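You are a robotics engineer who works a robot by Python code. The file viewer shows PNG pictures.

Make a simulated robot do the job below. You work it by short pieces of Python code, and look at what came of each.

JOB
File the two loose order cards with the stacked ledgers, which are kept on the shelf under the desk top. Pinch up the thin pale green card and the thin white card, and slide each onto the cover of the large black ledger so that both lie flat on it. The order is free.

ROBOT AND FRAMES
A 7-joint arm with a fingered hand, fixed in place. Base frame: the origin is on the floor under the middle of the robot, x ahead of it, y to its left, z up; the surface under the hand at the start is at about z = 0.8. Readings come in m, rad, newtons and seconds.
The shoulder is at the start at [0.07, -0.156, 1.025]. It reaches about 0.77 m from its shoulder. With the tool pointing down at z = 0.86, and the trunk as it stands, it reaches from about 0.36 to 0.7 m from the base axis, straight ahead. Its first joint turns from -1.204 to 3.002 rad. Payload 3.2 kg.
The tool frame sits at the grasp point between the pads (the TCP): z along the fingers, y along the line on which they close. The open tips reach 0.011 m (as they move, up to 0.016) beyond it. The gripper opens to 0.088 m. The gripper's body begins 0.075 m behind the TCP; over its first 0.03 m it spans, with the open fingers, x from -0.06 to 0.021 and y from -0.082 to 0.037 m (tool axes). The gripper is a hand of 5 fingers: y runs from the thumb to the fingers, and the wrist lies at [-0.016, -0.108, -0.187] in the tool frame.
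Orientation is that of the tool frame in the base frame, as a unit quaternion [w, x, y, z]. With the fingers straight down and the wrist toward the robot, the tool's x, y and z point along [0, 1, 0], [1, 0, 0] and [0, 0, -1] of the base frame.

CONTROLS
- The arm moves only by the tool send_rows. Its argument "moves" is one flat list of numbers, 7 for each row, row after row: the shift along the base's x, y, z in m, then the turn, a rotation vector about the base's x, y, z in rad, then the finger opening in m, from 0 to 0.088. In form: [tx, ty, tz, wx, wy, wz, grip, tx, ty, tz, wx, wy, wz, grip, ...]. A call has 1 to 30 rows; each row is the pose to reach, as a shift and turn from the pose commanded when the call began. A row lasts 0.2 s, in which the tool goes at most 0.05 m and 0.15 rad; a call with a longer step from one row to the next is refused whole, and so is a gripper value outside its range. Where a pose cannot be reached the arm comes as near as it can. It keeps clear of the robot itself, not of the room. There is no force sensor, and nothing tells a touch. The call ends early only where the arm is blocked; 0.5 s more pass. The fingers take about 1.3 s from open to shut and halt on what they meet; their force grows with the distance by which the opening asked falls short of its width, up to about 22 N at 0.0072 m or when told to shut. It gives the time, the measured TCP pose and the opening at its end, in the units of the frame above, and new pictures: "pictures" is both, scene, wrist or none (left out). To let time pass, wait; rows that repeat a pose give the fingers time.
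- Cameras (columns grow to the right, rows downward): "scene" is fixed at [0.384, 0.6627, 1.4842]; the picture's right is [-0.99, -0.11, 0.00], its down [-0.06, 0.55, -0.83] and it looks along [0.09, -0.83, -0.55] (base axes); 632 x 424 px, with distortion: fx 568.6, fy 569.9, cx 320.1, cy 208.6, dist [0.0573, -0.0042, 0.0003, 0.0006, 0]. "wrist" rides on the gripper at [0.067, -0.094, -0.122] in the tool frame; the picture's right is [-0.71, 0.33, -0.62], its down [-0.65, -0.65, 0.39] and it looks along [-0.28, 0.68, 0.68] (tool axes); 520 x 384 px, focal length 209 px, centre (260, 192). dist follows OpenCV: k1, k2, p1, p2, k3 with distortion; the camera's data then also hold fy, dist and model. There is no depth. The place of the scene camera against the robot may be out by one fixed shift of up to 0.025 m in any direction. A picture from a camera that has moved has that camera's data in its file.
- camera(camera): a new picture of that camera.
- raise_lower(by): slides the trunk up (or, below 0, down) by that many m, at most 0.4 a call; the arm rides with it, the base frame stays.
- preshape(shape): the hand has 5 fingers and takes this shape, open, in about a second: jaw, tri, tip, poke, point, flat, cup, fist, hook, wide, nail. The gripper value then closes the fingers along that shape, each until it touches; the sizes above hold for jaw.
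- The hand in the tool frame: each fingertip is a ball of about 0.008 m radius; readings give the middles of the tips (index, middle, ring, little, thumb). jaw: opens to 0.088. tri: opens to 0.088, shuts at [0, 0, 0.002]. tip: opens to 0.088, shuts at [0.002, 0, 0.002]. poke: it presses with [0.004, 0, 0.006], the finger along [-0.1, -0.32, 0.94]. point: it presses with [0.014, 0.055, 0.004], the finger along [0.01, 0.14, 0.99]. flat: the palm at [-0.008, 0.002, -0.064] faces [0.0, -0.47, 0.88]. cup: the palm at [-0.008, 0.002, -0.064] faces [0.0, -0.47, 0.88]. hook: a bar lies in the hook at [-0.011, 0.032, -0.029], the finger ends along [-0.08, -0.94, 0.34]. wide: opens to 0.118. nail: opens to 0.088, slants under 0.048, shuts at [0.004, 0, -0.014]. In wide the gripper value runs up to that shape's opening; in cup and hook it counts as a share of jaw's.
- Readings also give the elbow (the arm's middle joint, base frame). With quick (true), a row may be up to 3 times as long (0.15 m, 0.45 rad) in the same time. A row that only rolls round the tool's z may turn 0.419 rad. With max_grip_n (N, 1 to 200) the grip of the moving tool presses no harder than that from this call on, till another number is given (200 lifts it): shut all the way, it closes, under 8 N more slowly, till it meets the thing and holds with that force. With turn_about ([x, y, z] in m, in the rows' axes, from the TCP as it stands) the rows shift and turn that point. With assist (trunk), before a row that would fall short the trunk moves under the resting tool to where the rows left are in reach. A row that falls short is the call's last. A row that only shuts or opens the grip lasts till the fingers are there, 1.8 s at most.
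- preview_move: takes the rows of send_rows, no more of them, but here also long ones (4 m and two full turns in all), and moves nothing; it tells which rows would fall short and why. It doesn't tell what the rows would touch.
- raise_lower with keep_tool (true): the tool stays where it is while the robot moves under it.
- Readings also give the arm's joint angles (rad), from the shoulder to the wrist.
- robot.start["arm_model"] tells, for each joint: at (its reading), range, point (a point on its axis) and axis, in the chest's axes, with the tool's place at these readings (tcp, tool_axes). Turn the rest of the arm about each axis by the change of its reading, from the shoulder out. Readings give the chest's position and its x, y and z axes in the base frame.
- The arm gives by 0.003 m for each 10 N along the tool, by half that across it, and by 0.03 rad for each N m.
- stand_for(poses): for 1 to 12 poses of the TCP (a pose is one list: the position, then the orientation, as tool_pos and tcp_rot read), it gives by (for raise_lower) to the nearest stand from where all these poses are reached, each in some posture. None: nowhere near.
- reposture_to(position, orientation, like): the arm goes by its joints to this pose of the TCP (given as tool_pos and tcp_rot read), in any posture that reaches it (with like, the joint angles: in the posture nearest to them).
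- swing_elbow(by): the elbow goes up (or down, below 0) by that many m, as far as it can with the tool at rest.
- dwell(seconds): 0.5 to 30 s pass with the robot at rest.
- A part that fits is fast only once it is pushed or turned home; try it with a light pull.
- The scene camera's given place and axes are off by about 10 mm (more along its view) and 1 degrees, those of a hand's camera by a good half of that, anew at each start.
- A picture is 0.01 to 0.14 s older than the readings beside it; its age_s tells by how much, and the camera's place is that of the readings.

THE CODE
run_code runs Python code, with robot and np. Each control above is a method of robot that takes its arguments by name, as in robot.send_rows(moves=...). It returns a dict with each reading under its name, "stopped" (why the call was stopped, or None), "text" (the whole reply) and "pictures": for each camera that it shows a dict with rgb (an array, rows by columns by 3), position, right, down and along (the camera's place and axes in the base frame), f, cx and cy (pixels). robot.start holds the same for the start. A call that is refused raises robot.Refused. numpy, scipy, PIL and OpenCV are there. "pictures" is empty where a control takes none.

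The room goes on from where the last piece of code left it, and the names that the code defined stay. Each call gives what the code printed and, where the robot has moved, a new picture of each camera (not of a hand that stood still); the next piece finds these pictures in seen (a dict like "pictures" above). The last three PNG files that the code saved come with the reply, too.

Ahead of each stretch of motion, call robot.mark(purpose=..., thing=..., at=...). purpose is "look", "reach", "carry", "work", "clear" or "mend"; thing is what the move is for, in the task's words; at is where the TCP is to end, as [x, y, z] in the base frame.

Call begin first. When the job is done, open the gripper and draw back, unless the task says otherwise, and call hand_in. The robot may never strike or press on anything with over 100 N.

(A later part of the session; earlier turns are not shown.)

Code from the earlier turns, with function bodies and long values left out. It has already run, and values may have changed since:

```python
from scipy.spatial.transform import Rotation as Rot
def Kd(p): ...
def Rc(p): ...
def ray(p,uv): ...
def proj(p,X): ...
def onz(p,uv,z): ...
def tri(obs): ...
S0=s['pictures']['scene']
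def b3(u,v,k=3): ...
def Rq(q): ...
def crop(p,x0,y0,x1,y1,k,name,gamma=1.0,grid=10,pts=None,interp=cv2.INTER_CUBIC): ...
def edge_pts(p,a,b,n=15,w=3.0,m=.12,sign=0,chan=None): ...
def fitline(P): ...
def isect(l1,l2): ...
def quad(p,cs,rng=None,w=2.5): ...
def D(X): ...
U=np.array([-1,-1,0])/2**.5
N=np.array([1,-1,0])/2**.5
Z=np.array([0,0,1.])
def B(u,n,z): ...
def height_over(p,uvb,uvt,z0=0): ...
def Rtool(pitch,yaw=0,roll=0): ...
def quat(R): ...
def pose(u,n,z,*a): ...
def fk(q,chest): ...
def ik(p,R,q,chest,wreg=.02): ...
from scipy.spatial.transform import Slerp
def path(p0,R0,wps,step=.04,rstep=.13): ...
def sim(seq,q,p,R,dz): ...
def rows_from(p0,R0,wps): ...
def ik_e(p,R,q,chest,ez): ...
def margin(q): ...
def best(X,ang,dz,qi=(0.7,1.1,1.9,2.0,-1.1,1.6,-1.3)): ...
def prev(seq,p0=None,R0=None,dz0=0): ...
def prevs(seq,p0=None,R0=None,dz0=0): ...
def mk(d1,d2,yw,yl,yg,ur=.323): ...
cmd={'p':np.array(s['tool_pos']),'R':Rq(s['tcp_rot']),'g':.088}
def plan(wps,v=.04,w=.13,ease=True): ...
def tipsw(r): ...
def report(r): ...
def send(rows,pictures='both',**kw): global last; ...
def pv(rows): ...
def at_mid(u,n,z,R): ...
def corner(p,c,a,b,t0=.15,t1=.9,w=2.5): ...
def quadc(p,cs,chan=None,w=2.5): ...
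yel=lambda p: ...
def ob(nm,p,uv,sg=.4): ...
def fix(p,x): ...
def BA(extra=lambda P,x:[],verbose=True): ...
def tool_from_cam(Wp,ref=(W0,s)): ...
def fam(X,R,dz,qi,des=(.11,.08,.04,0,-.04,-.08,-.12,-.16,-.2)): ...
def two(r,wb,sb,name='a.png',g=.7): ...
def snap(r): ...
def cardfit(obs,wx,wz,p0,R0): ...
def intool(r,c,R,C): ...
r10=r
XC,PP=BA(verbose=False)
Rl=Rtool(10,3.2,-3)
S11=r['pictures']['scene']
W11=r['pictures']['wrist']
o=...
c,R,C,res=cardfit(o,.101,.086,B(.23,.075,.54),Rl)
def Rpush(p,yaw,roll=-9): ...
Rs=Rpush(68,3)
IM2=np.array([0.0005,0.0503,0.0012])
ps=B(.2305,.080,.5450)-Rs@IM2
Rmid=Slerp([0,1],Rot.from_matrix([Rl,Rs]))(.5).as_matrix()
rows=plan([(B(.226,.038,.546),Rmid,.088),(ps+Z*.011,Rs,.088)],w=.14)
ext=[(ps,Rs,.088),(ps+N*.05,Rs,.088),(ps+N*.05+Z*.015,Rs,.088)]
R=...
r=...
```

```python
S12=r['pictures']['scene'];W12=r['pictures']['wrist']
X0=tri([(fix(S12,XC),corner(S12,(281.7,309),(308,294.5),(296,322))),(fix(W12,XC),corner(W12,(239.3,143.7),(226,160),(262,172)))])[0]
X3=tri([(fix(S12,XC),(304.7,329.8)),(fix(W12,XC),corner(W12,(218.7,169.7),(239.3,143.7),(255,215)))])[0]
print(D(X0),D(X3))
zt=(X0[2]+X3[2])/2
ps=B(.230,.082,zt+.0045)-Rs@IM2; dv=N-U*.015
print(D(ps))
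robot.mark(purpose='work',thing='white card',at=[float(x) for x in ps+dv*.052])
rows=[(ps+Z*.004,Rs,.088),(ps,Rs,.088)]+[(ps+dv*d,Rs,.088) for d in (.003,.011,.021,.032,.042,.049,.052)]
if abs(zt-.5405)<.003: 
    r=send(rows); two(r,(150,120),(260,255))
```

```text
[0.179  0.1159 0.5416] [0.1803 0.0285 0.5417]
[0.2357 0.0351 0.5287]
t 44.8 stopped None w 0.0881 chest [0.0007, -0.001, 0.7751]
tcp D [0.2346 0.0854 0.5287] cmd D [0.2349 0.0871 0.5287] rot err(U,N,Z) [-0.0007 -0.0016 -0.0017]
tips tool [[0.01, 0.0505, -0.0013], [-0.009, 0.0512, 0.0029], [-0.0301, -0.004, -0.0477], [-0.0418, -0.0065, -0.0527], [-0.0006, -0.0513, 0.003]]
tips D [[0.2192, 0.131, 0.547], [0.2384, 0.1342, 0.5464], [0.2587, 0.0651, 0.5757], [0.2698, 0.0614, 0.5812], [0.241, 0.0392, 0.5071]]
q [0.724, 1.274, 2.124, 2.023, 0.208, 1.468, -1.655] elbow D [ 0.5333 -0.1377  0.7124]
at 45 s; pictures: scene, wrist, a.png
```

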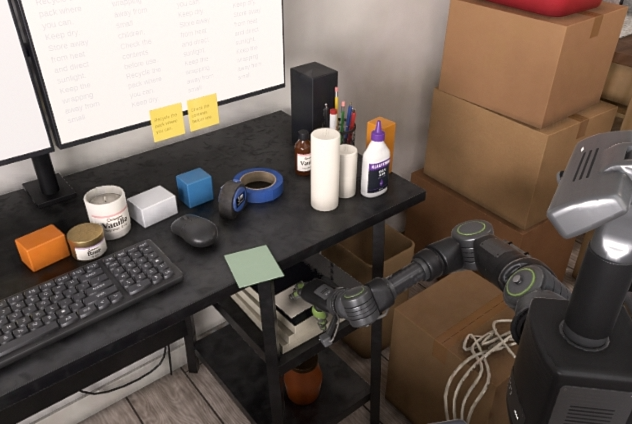

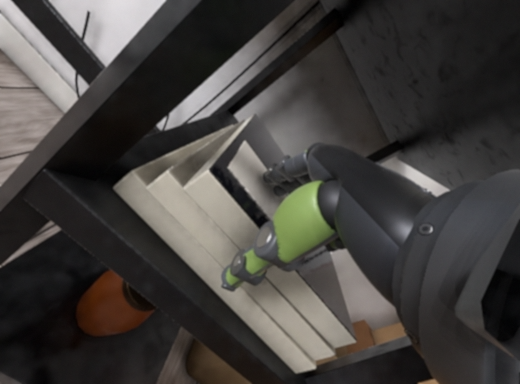

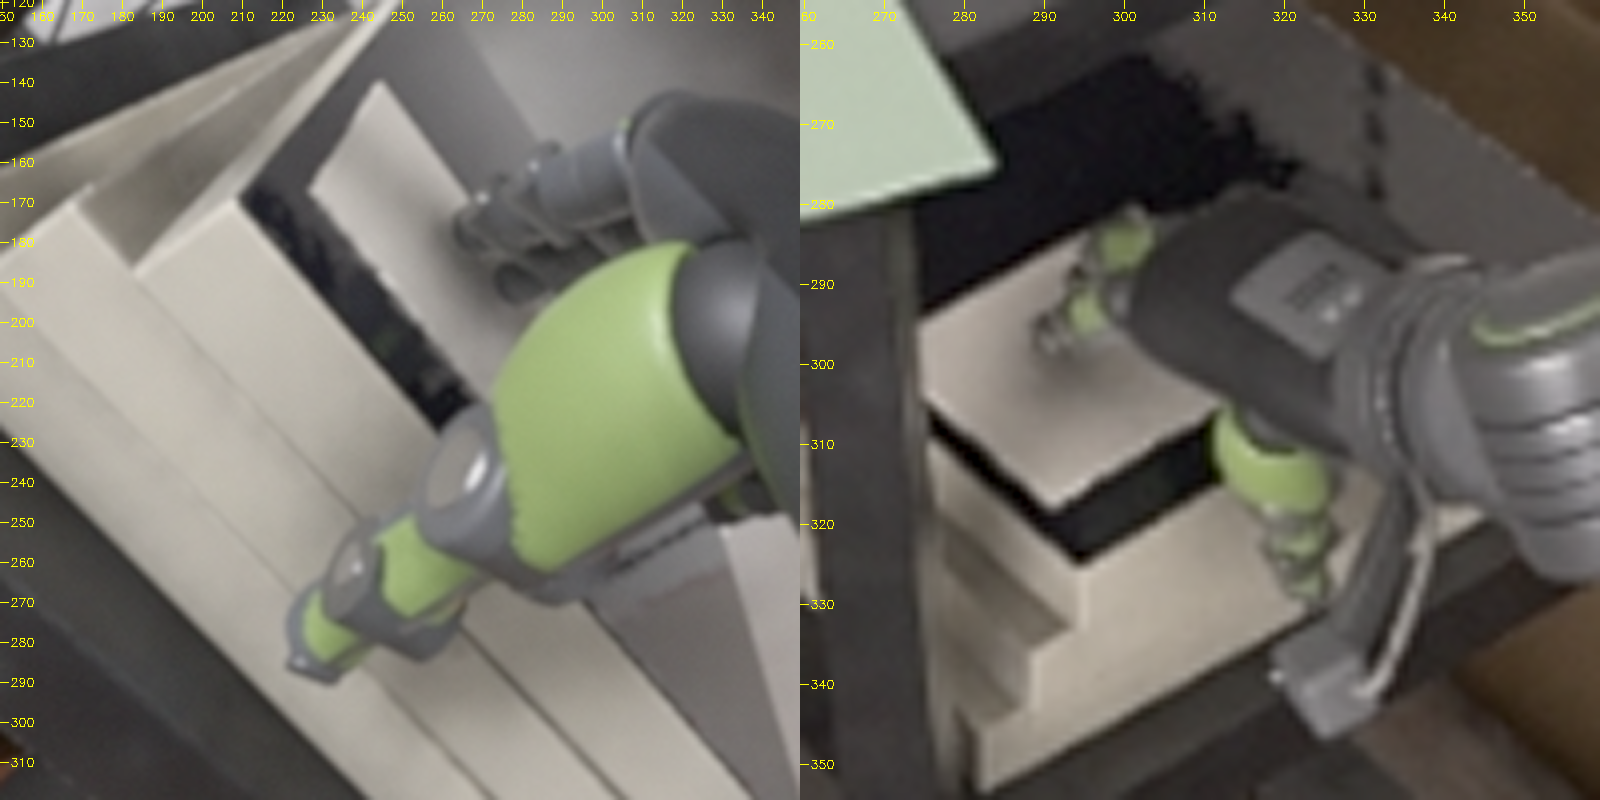

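```python
S13=r['pictures']['scene'];W13=r['pictures']['wrist']
Wf=fix(W13,XC)
a0=corner(W13,(244.3,139.3),(226,166.7),(266,167));a3=corner(W13,(226,166.7),(244.3,139.3),(266,217))
print(D(onz(Wf,a0,.541)),D(onz(Wf,a3,.541)),D(onz(fix(S13,XC),corner(S13,(291,318.3),(276,304),(310,306.5)),.541)),'ledger',D(onz(Wf,(209,169),.540)),D(onz(fix(S13,XC),(294.6,325.2),.540)))
Rg=Rtool(12,-7); pg=B(.0475,-.0185,.8025)
GC=np.array([B(*x,.8035) for x in[(0.0236,0.077),(0.1056,0.0542),(0.0793,-0.043),(-0.0033,-0.0214)]])
print('green in tool',((GC-pg)@Rg).round(4).tolist())
p0=cmd['p'].copy()
rows=[(p0+Z*.007,Rs,.088)]
sv=dict(cmd);cmd.update(p=rows[0][0])
rows+=plan([(p0+Z*.018-N*.015,Rs,.088),(B(.205,-.005,.575),Rpush(55,0,-5),.088),(B(.10,-.078,.69),Rtool(25,-4),.088),(B(.052,-.082,.772),Rtool(14,-7),.088),(B(.046,-.055,.800),Rg,.088),(pg,Rg,.088)],v=.042,w=.14)
cmd.update(sv)
Rl2=Rtool(10,9.4)
ext=[(pg+Z*.025,Rg,0),(B(.05,-.115,.825),Rtool(14,-4),0),(B(.10,-.115,.74),Rtool(14,0),0),(B(.26,-.05,.59),Rtool(13,8),0),(B(.34,-.015,.562),Rl2,0),(B(.345,.048,.54),Rl2,0),(B(.345,.035,.54),Rpush(68,9),0),(B(.345,.09,.53),Rpush(68,9),0),(B(.27,.0,.58),Rpush(55,9),0)]
pv(rows+ext)
for p,R,g in rows: print(D(p+np.array(r['fingertips'])[[1,4]]@R.T).round(3).tolist())
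```

```text
[0.1759 0.1633 0.541 ] [0.1794 0.0757 0.541 ] [0.1788 0.0785 0.541 ] ledger [0.1713 0.0538 0.54  ] [0.1725 0.0558 0.54  ]
green in tool [[0.0354, 0.0201, 0.0897], [-0.0488, 0.0175, 0.0773], [-0.0345, -0.0033, -0.0202], [0.0501, -0.0009, -0.0091]]
22 rows: would fall short: row 22 (row 22: joint 4 at its end (1 is at the shoulder); short by 0.018 m and 0.035 rad; the last pose is in reach with the trunk moved by 0.05 m; with assist the robot looks for a place from which the rows are in reach)

[[0.239, 0.136, 0.553], [0.241, 0.041, 0.514]]
[[0.237, 0.115, 0.567], [0.239, 0.021, 0.526]]
[[0.224, 0.077, 0.585], [0.224, -0.012, 0.535]]
[[0.212, 0.039, 0.603], [0.208, -0.045, 0.543]]
[[0.188, 0.017, 0.635], [0.182, -0.058, 0.566]]
[[0.164, -0.004, 0.667], [0.157, -0.071, 0.589]]
[[0.14, -0.027, 0.698], [0.131, -0.083, 0.613]]
[[0.116, -0.05, 0.729], [0.105, -0.095, 0.637]]
[[0.094, -0.059, 0.764], [0.083, -0.095, 0.669]]
[[0.074, -0.065, 0.801], [0.062, -0.093, 0.703]]
[[0.06, -0.056, 0.835], [0.049, -0.078, 0.735]]
[[0.057, -0.022, 0.851], [0.046, -0.043, 0.751]]
[[0.058, -0.006, 0.852], [0.047, -0.026, 0.752]]
at 45 s; pictures: scene, wrist
```

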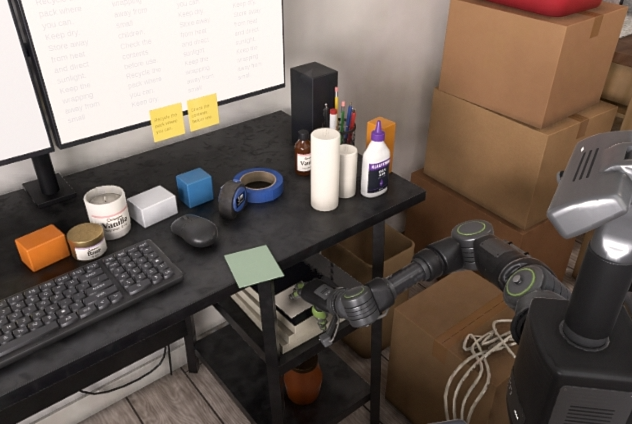

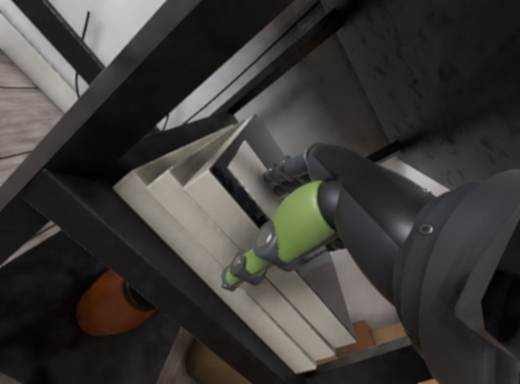

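```python
if pv(rows):
    robot.mark(purpose='reach',thing='pale green card',at=[float(x) for x in pg])
    r=send(rows)
    two(r,(160,120),(210,220))
```

```text
13 rows: every row is in reach

t 48.5 stopped None w 0.0881 chest [-0.0002, -0.0006, 0.7768]
tcp D [ 0.047  -0.0209  0.8018] cmd D [ 0.0475 -0.0185  0.8025] rot err(U,N,Z) [-0.0003  0.     -0.0026]
tips tool [[0.01, 0.0505, -0.0013], [-0.009, 0.0512, 0.0029], [-0.0301, -0.004, -0.0477], [-0.0418, -0.0065, -0.0527], [-0.0006, -0.0513, 0.003]]
tips D [[0.0383, -0.0104, 0.8515], [0.0576, -0.0086, 0.8513], [0.071, -0.0717, 0.8078], [0.0819, -0.0785, 0.8064], [0.0467, -0.0286, 0.751]]
q [0.869, 0.304, 2.217, 1.714, -1.22, 1.721, -2.101] elbow D [ 0.3212 -0.1732  0.6352]
at 49 s; pictures: scene, wrist, a.png
```

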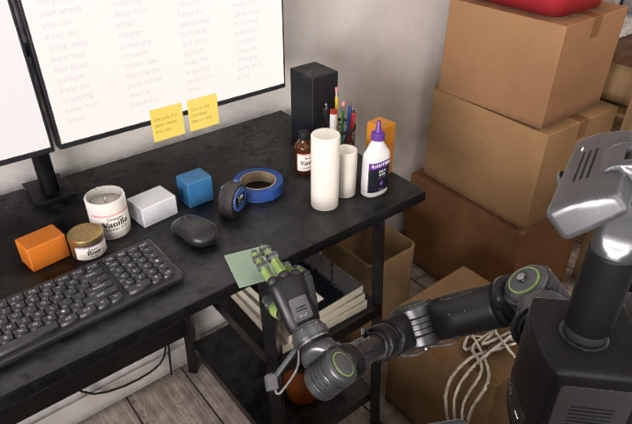

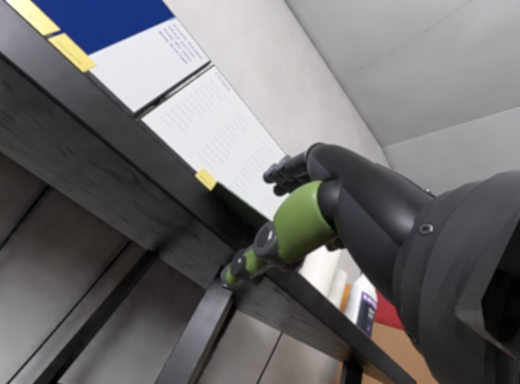

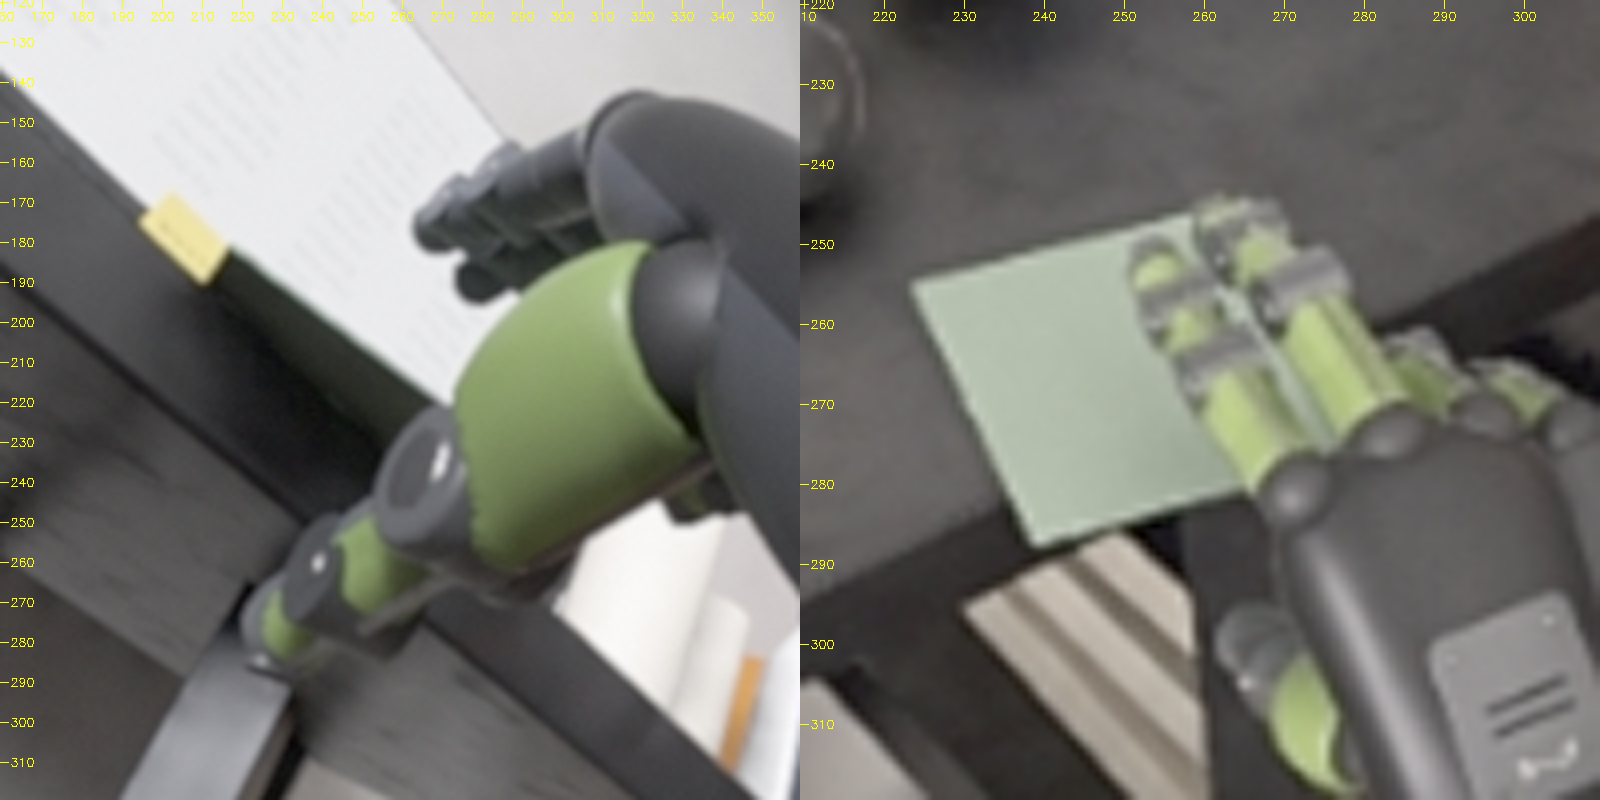

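```python
p=cmd['p']+Z*.002+N*.001
robot.mark(purpose='reach',thing='pale green card',at=[float(x) for x in p])
r=send([(p,Rg,.088),(p,Rg,0.)])
two(r,(160,120),(210,220))
```

```text
t 52.4 stopped None w 0.007 chest [-0.0006, -0.0006, 0.7769]
tcp D [ 0.0487 -0.0193  0.8054] cmd D [ 0.0475 -0.0175  0.8045] rot err(U,N,Z) [ 0.0042 -0.0007 -0.0044]
tips tool [[0.009, 0.0197, 0.0031], [-0.0085, 0.0055, 0.0047], [-0.029, -0.0041, -0.0491], [-0.0411, -0.0073, -0.0548], [0.0004, -0.0067, 0.001]]
tips D [[0.0407, -0.0112, 0.8241], [0.0579, -0.0147, 0.8098], [0.0713, -0.0715, 0.8114], [0.0825, -0.0792, 0.8094], [0.0483, -0.0196, 0.7986]]
q [0.878, 0.304, 2.22, 1.714, -1.216, 1.717, -2.108] elbow D [ 0.3195 -0.1759  0.6354]
at 52 s; pictures: scene, wrist, a.png
```

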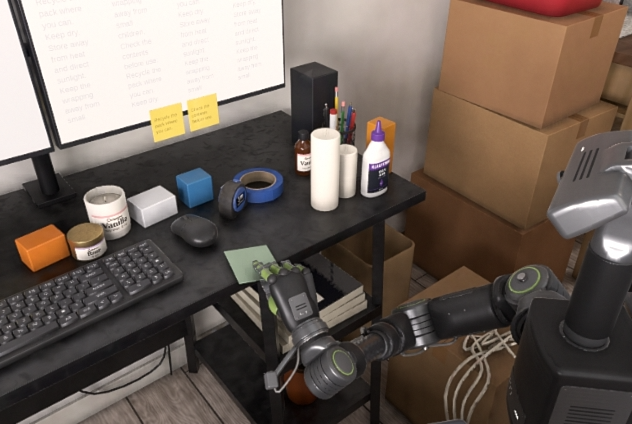

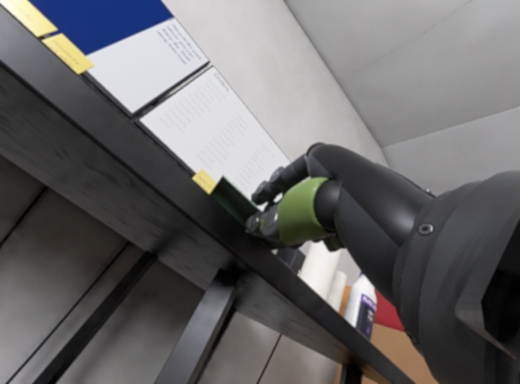

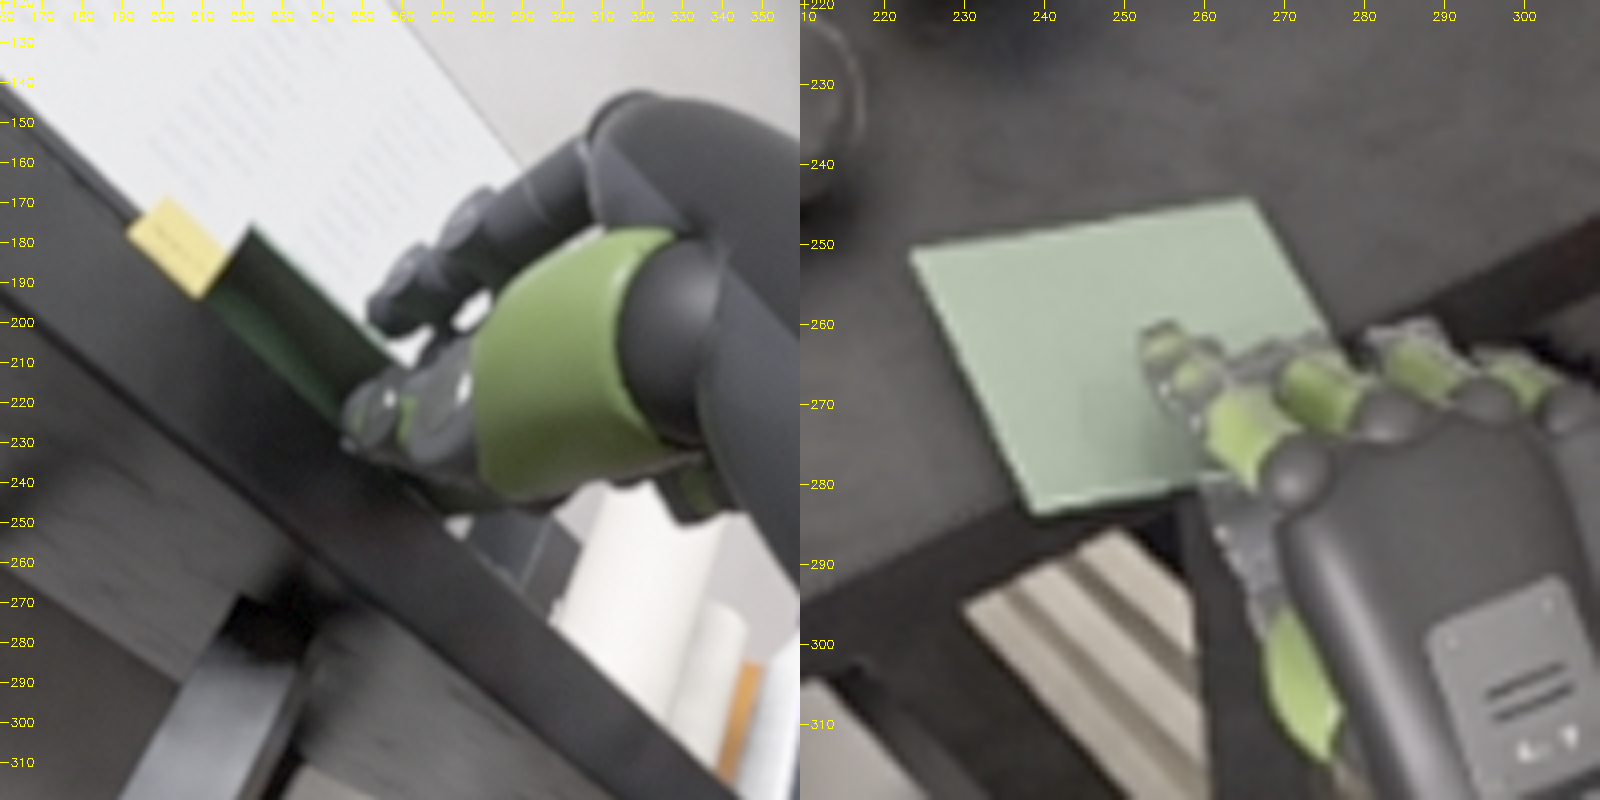

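```python
r=robot.dwell(seconds=2.5);last=r;report(r);snap(r)
two(r,(160,120),(210,220))
```

```text
t 54.9 stopped None w 0.003 chest [-0.0007, -0.0004, 0.7768]
tcp D [ 0.0474 -0.0216  0.8059] cmd D [ 0.0475 -0.0175  0.8045] rot err(U,N,Z) [ 0.0074 -0.0041 -0.0059]
tips tool [[0.0086, 0.0127, 0.0026], [-0.0085, 0.0059, 0.006], [-0.0289, -0.0031, -0.0559], [-0.0424, -0.0053, -0.0604], [0.0006, -0.0037, 0.001]]
tips D [[0.0395, -0.0154, 0.8178], [0.0568, -0.0156, 0.8105], [0.069, -0.0802, 0.8141], [0.0818, -0.0867, 0.8129], [0.0469, -0.0213, 0.8021]]
q [0.878, 0.305, 2.217, 1.714, -1.218, 1.716, -2.11] elbow D [ 0.3195 -0.1759  0.6354]
at 55 s; pictures: scene, wrist, a.png
```

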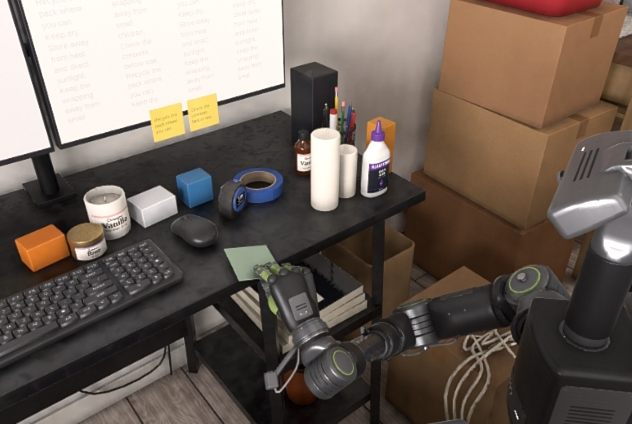

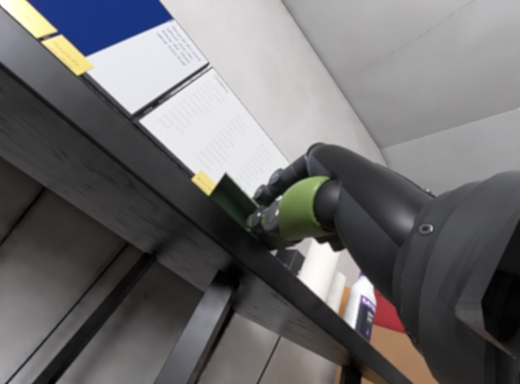

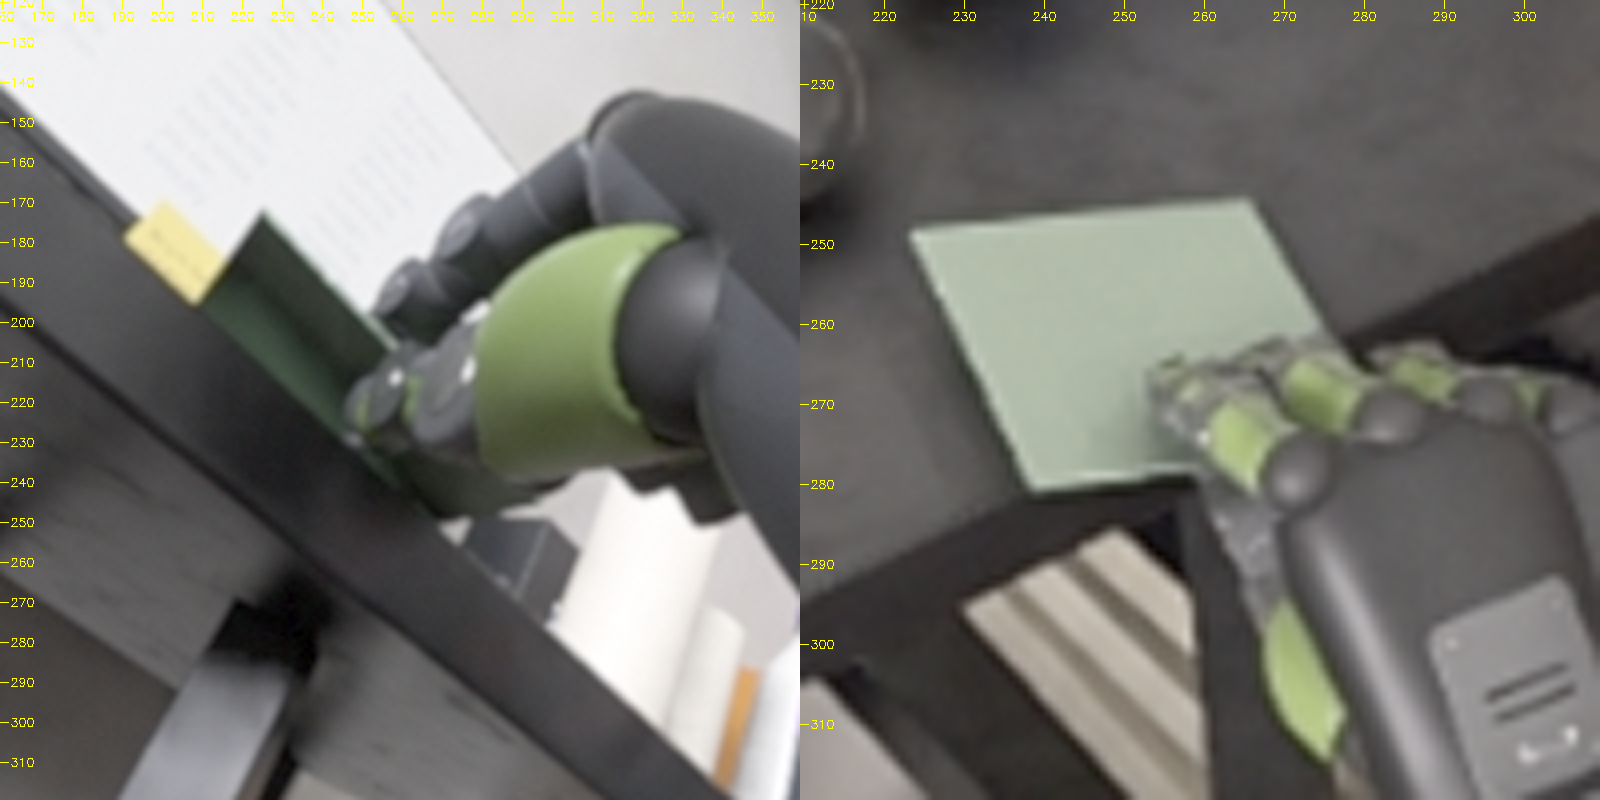

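```python
S14=r['pictures']['scene'];W14=r['pictures']['wrist']
o=[(S14,0,corner(S14,(223,248.3),(265.5,244.3),(238.7,281))),(S14,1,corner(S14,(265.5,244.3),(223,248.3),(275,260))),(S14,3,corner(S14,(238.7,281),(223,248.3),(257,279))),(W14,3,(225.3,172.5))]
c,R,C,res=cardfit(o,.086,.101,B(.05,.016,.81),Rtool(0,-15));print(res.round(1),D(c))
cT,RT,CT=intool(r,c,R,C)
print('tips in card frame',((tipsw(r)-c)@R).round(4).tolist())
print('white at carry',((np.array(r10['fingertips'])[[0,1,4]]-np.array([-.015,.0015,.0285]))@Rot.from_rotvec(np.radians([-1.77,-2.28,3.6])).as_matrix()).round(4).tolist())
```

```text
[ 0.1  0.  -0.1 -0.   0.5 -0.2 -0.2 -0.1] [0.0528 0.0183 0.8101]
corners D [[0.0249, 0.0778, 0.8188], [0.1065, 0.0564, 0.802], [0.0807, -0.0413, 0.8013], [-0.0009, -0.0199, 0.8182]]
corners tool [[0.035, 0.0319, 0.0911], [-0.0486, 0.013, 0.0839], [-0.0355, -0.0077, -0.014], [0.0481, 0.0113, -0.0069]]
rot in tool (deg) [-12.5922  -6.2008  12.1618]
tips in card frame [[0.0057, 0.007, -0.0359], [-0.0121, 0.0031, -0.0318], [-0.0391, 0.0126, -0.091], [-0.053, 0.0142, -0.0941], [-0.0058, -0.0067, -0.0398]]
white at carry [[0.0208, 0.0028, -0.0289], [0.0052, 0.0026, -0.0273], [0.0115, -0.0088, -0.0286]]
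at 55 s; pictures: none, as the robot has not moved
```

```python
p=cmd['p'].copy()
robot.mark(purpose='carry',thing='pale green card',at=[float(x) for x in B(.343,.048,.541)])
r=send([(p+Z*d,Rg,0.) for d in (.005,.013,.021,.027,.030)])
two(r,(160,120),(210,210))
```

```text
t 56.4 stopped None w 0.0041 chest [-0.0003, -0.0006, 0.7768]
tcp D [ 0.0484 -0.0207  0.8346] cmd D [ 0.0475 -0.0175  0.8345] rot err(U,N,Z) [ 0.0022 -0.0012 -0.0025]
tips tool [[0.0082, 0.0143, 0.0024], [-0.0086, 0.0012, 0.0046], [-0.0289, -0.0031, -0.0559], [-0.0424, -0.0053, -0.0604], [0.0013, -0.0047, 0.0014]]
tips D [[0.0409, -0.0144, 0.8481], [0.0576, -0.0171, 0.8348], [0.0702, -0.0792, 0.8431], [0.083, -0.0857, 0.8419], [0.0472, -0.0202, 0.8297]]
q [0.942, 0.288, 2.239, 1.717, -1.178, 1.707, -2.171] elbow D [ 0.3107 -0.1703  0.6484]
at 56 s; pictures: scene, wrist, a.png
```

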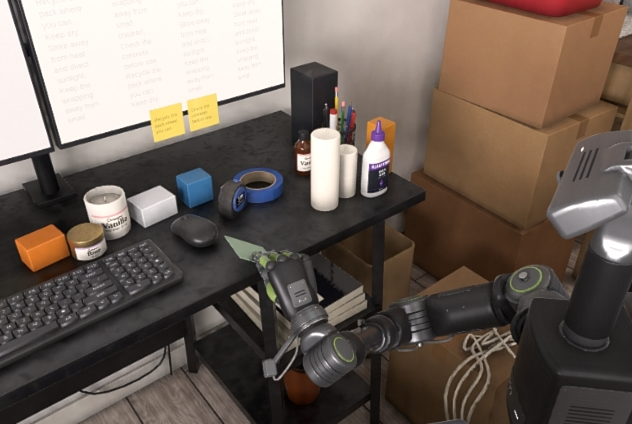

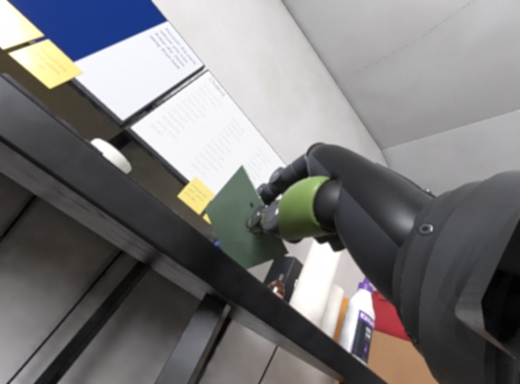

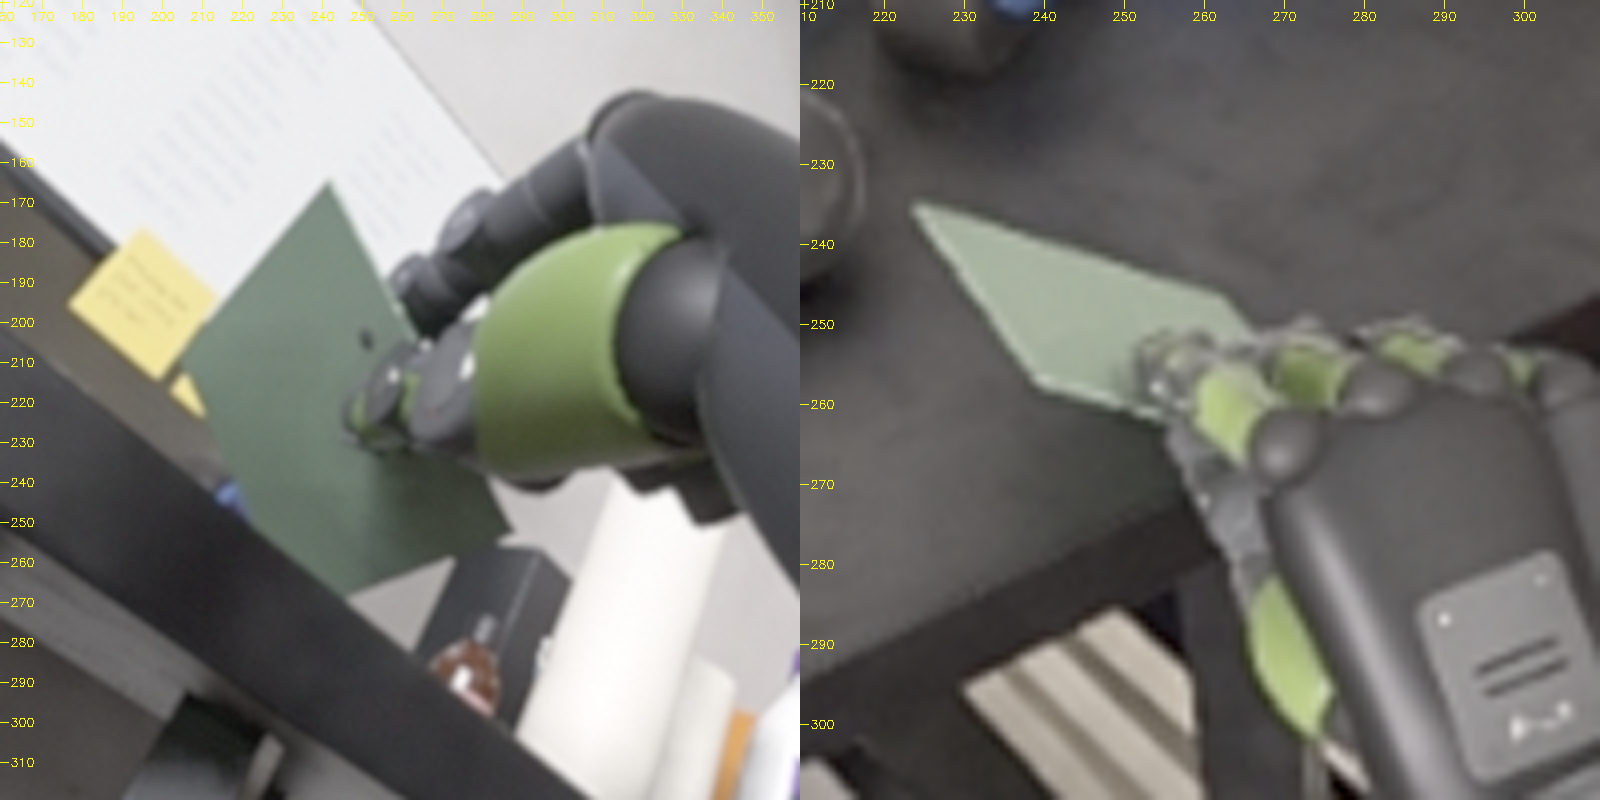

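```python
S15=seen['scene'];W15=seen['wrist']
o=[(S15,0,corner(S15,(223.3,234.7),(262.5,246.5),(239,257.8))),(S15,1,(262.7,246.5)),(S15,3,(239,257.8)),(W15,3,(241.7,164.3)),(W15,2,(288,252.3)),(W15,0,(204,209))]
c,R,C,res=cardfit(o,.086,.101,B(.05,.016,.83),Rtool(10,-15,30));print(res.round(1),D(c))
cT,RT,CT=intool(r,c,R,C)
print('tips in card frame',((tipsw(r)-c)@R).round(4).tolist())
```

```text
[ 0.9  0.3 -0.2 -0.1 -0.4 -1.  -0.5 -0.4  0.4  0.7 -0.3 -0.5] [0.0512 0.0187 0.835 ]
corners D [[0.0295, 0.08, 0.8482], [0.0977, 0.0535, 0.8031], [0.0728, -0.0426, 0.8219], [0.0046, -0.016, 0.867]]
corners tool [[0.0313, 0.0334, 0.0927], [-0.0397, -0.0145, 0.0845], [-0.0269, -0.0162, -0.0157], [0.0441, 0.0316, -0.0075]]
rot in tool (deg) [-3.1131 -6.744  33.6937]
tips in card frame [[0.0047, 0.0045, -0.0365], [-0.0162, 0.0027, -0.0324], [-0.0411, 0.0154, -0.0899], [-0.0539, 0.0214, -0.0927], [-0.0117, -0.0074, -0.0369]]
at 56 s; pictures: none, as the robot has not moved
```

```python
def tool_for(cD,pitch,yaw,roll=0):
    Rcard=Rtool(pitch,yaw,roll);Rt=Rcard@RT.T
    return B(*cD)-Rt@cT,Rt
def carry(yaw=1.5):
    w=[]
    for cD,a in [((.051,.010,.843),(8,-14,26)),((.050,-.040,.842),(8,-10,10)),((.052,-.078,.832),(9,-6,2)),((.085,-.078,.745),(10,-3,0)),((.20,-.035,.62),(10,0,0)),((.315,.005,.568),(9,yaw,0))]:
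        p,Rt=tool_for(cD,*a);w.append((p,Rt,0.))
    return w
rows=plan(carry(),v=.036,w=.11)
for p,R,g in rows: 
    Cc=D(p+CT@R.T);print(D(p).round(3),'far n',Cc[:2,1].round(3),'z',Cc[:,2].min().round(3),Cc[:,2].max().round(3),'left u',Cc[:,0].min().round(3))
ext=[tool_for((.335,.045,.552),8,1.5)+(0.,),tool_for((.335,.081,.538),7,1.5)+(0.,)]
Rs2=Rpush(68,9);ps2=B(.335,.083,.546)-Rs2@IM2
ext+=[(ps2+Z*.011,Rs2,0.),(ps2+N*.052,Rs2,0.)]
pv(rows+ext)
p,Rt=ext[1][:2];fam(D(p),Rt,-.248,(0.29,1.2,2.07,1.9,-1.26,1.7,-1.17),des=(-.2,-.16,-.12,-.08,-.04,0))
```

```text
[ 0.049 -0.024  0.838] far n [0.076 0.051] z 0.81 0.868 left u 0.003
[ 0.05  -0.038  0.842] far n [0.062 0.039] z 0.819 0.867 left u 0.001
[ 0.051 -0.056  0.842] far n [0.043 0.023] z 0.823 0.862 left u 0.0
[ 0.052 -0.074  0.843] far n [0.024 0.006] z 0.826 0.858 left u -0.0
[ 0.055 -0.096  0.839] far n [-0.    -0.014] z 0.826 0.85 left u 0.002
[ 0.06  -0.117  0.831] far n [-0.024 -0.033] z 0.818 0.837 left u 0.006
[ 0.073 -0.117  0.799] far n [-0.025 -0.032] z 0.786 0.804 left u 0.019
[ 0.086 -0.117  0.766] far n [-0.026 -0.031] z 0.753 0.771 left u 0.032
[ 0.104 -0.112  0.737] far n [-0.022 -0.026] z 0.725 0.742 left u 0.05
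[ 0.127 -0.104  0.713] far n [-0.014 -0.017] z 0.7 0.717 left u 0.074
[ 0.15  -0.095  0.688] far n [-0.006 -0.008] z 0.675 0.693 left u 0.097
[ 0.174 -0.087  0.663] far n [0.002 0.001] z 0.65 0.668 left u 0.12
[ 0.197 -0.078  0.638] far n [0.01 0.01] z 0.626 0.643 left u 0.143
[ 0.223 -0.069  0.618] far n [0.019 0.019] z 0.606 0.623 left u 0.169
[ 0.253 -0.058  0.604] far n [0.029 0.03 ] z 0.592 0.609 left u 0.199
[ 0.284 -0.047  0.591] far n [0.039 0.041] z 0.579 0.595 left u 0.229
[ 0.314 -0.037  0.577] far n [0.05  0.052] z 0.565 0.581 left u 0.259
[ 0.326 -0.033  0.571] far n [0.054 0.056] z 0.56 0.576 left u 0.271
22 rows: every row is in reach

   e 0.0000 m 0.00 [ 2.24  2.57  0.3   2.   -2.07  0.77 -1.02] elbow [ 0.62 -0.35  0.63]
   e 0.0000 m 0.00 [ 2.24  2.57  0.3   2.01 -2.07  0.77 -1.02] elbow [ 0.62 -0.35  0.63]
   e 0.0000 m 0.19 [ 2.17  2.37  0.26  2.01 -1.87  0.93 -1.1 ] elbow [ 0.64 -0.32  0.66]
   e 0.0000 m 0.47 [ 2.07  2.09  0.21  2.01 -1.64  1.17 -1.15] elbow [ 0.64 -0.26  0.7 ]
   e 0.0000 m 0.51 [ 1.88  1.79  0.23  2.01 -1.42  1.42 -1.14] elbow [ 0.62 -0.21  0.74]
   e 0.0000 m 0.00 [-0.59  1.65  2.57  2.01 -1.22  1.66 -1.09] elbow [ 0.58 -0.16  0.77]
at 56 s; pictures: scene, wrist
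```

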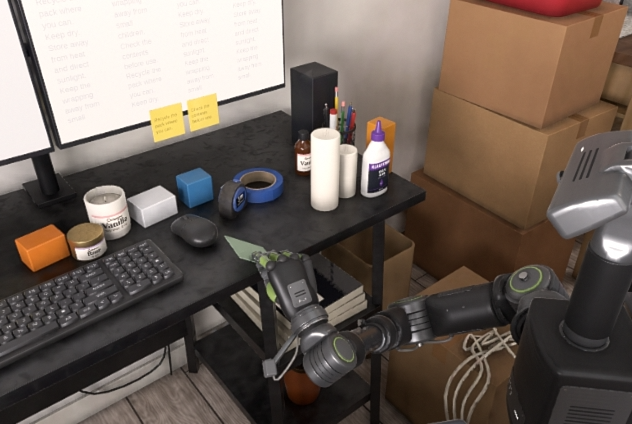

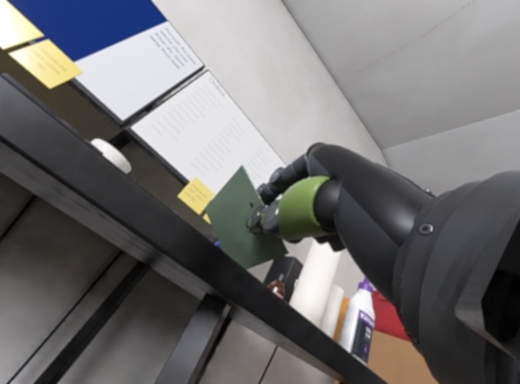

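```python
w=carry(); w[-1]=tool_for((.318,0.0,.572),9,1.5)+(0.,)
rows=plan(w,v=.034,w=.10)
if pv(rows):
    robot.mark(purpose='carry',thing='pale green card',at=[float(x) for x in tool_for((.335,.081,.538),7,1.5)[0]])
    r=send(rows)
    two(r,(160,120),(300,260))
```

```text
19 rows: every row is in reach

t 59.3 stopped None w 0.0037 chest [-0.0009, -0.0002, 0.7759]
tcp D [ 0.1497 -0.0981  0.6891] cmd D [ 0.3292 -0.0378  0.5754] rot err(U,N,Z) [-0.0116  0.0073 -0.0595]
tips tool [[0.0083, 0.0141, 0.0023], [-0.0093, 0.0008, 0.0038], [-0.0289, -0.0031, -0.0559], [-0.0424, -0.0053, -0.0604], [0.0005, -0.0047, 0.0008]]
tips D [[0.1349, -0.095, 0.6958], [0.1568, -0.0925, 0.6936], [0.1792, -0.1472, 0.7154], [0.1919, -0.1494, 0.7216], [0.1518, -0.0982, 0.6848]]
q [0.422, 0.995, 2.061, 2.51, -1.068, 1.648, -2.286] elbow D [ 0.5115 -0.16    0.6385]
clock: 59.3
tool_pos: [0.4418, -0.1427, 0.6891]
tcp_rot: [0.606, 0.601, 0.513, 0.089]
gripper_width: 0.0037
shape: tri
fingertips: [[0.0083, 0.0141, 0.0023], [-0.0093, 0.0008, 0.0038], [-0.0289, -0.0031, -0.0559], [-0.0424, -0.0053, -0.0604], [0.0005, -0.0047, 0.0008]]
joint angles: [0.422, 0.995, 2.061, 2.51, -1.068, 1.648, -2.286]
elbow: [0.1422, -0.3547, 0.6385]
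out of reach, approached as far as the arm can: row 12 (row 12: joint 4 at its end (1 is at the shoulder); short by 0.012 m and 0.0 rad)
joints allow a turn about the tool's z of: [1.92, 0.0]
trunk travel left (down, up): [-0.402, 0.438]
chest position: [-0.0009, -0.0002, 0.7759]
chest axes: [[1.0, 0.0001, -0.0002], [-0.0001, 1.0, 0.0011], [0.0002, -0.0011, 1.0]]
at 59 s; pictures: scene, wrist, a.png
```

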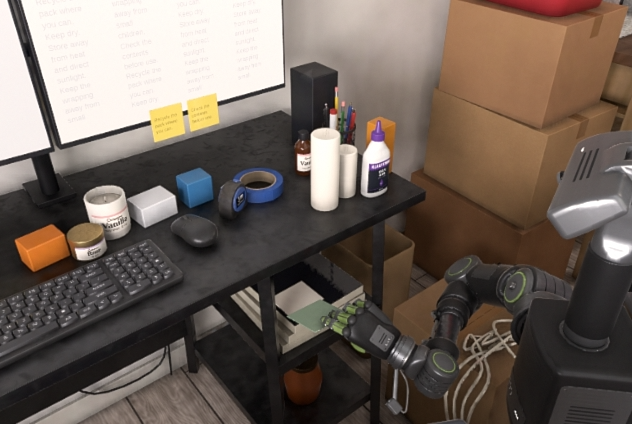

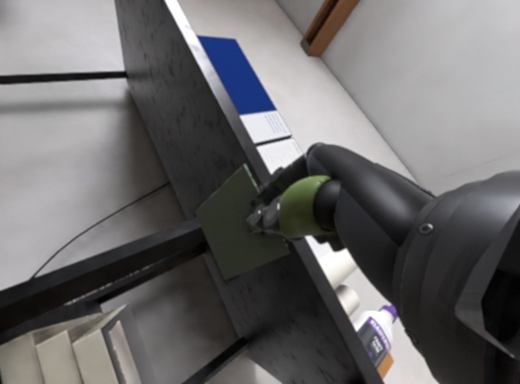

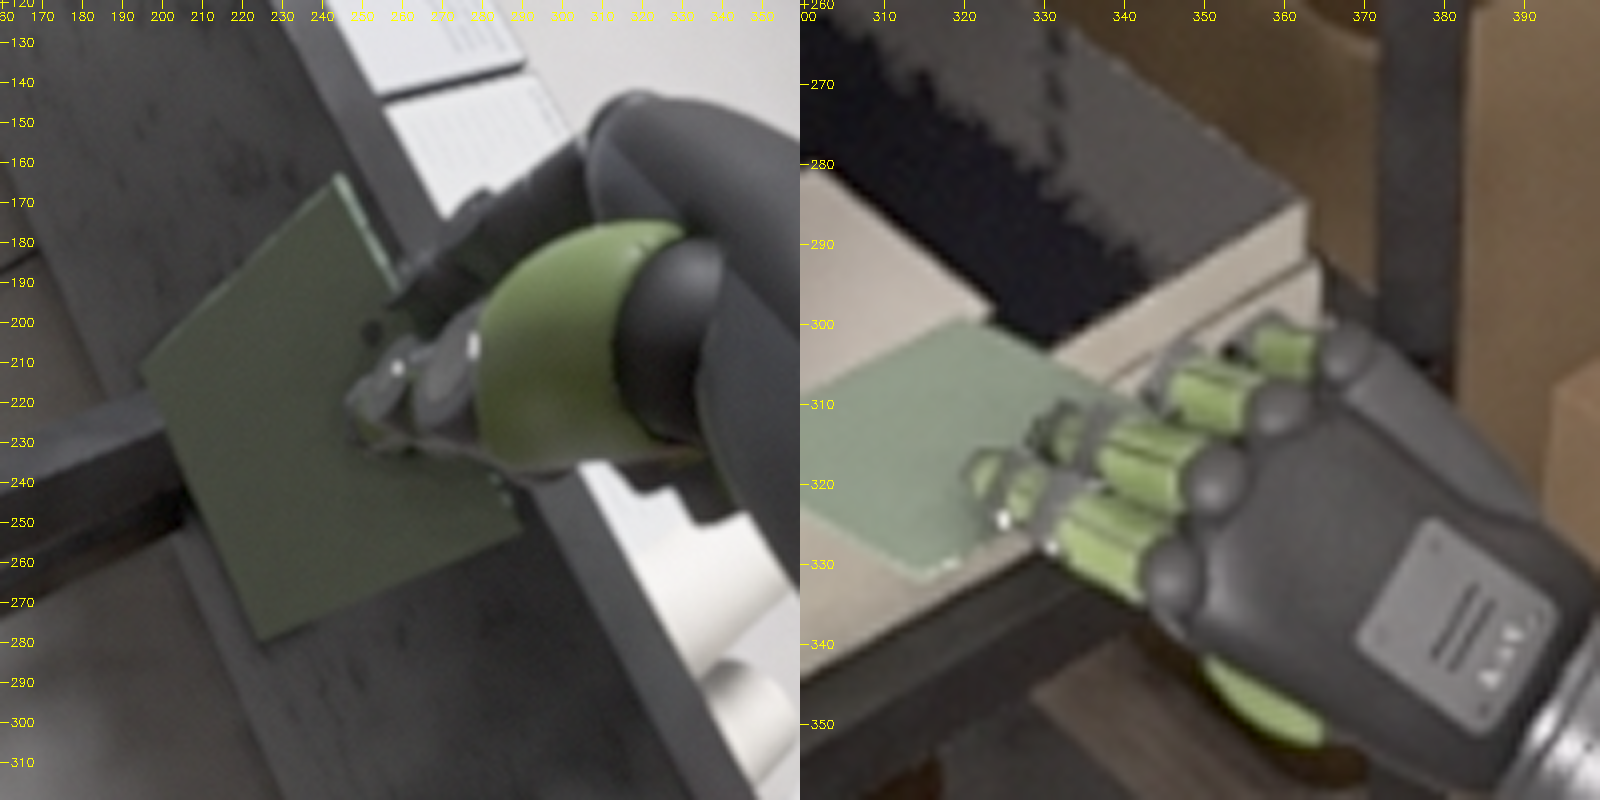

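```python
pr=robot.preview_move(moves=[0,0,0,0,0,0,0.]);print(pr['text'])
ft=np.array(pr['fingertips at the last pose, as now bent (base frame)'])
print('vs measured',(ft-tipsw(r)).round(4).tolist())
print('vs row12',(ft-(rows[11][0]+np.array(r['fingertips'])@rows[11][1].T)).round(4).tolist())
print('row12',D(rows[11][0]),'rot diff',Rot.from_matrix(Rq(r['tcp_rot'])@rows[11][1].T).as_rotvec())
S16=r['pictures']['scene'];W16=r['pictures']['wrist']
crop(S16,275,275,355,345,12,'a.png',.7,grid=5)
```

```text
every row is in reach
fingertips at the last pose, as now bent (base frame): [[0.457, -0.133, 0.696], [0.443, -0.15, 0.693], [0.388, -0.127, 0.715], [0.379, -0.135, 0.721], [0.443, -0.143, 0.683]]
vs measured [[0.0025, 0.0015, 0.0002], [0.0023, 0.0017, -0.0006], [0.0018, 0.0018, -0.0004], [0.0033, 0.0013, -0.0006], [0.0028, 0.0011, -0.0018]]
vs row12 [[0.0039, 0.0101, 0.0083], [0.0035, 0.0104, 0.0074], [0.003, 0.0111, 0.0071], [0.0044, 0.0107, 0.0068], [0.0041, 0.0099, 0.0062]]
row12 [ 0.1568 -0.0928  0.6811] rot diff [ 0.0008 -0.0093 -0.0095]
at 59 s; pictures: scene, wrist, a.png
```

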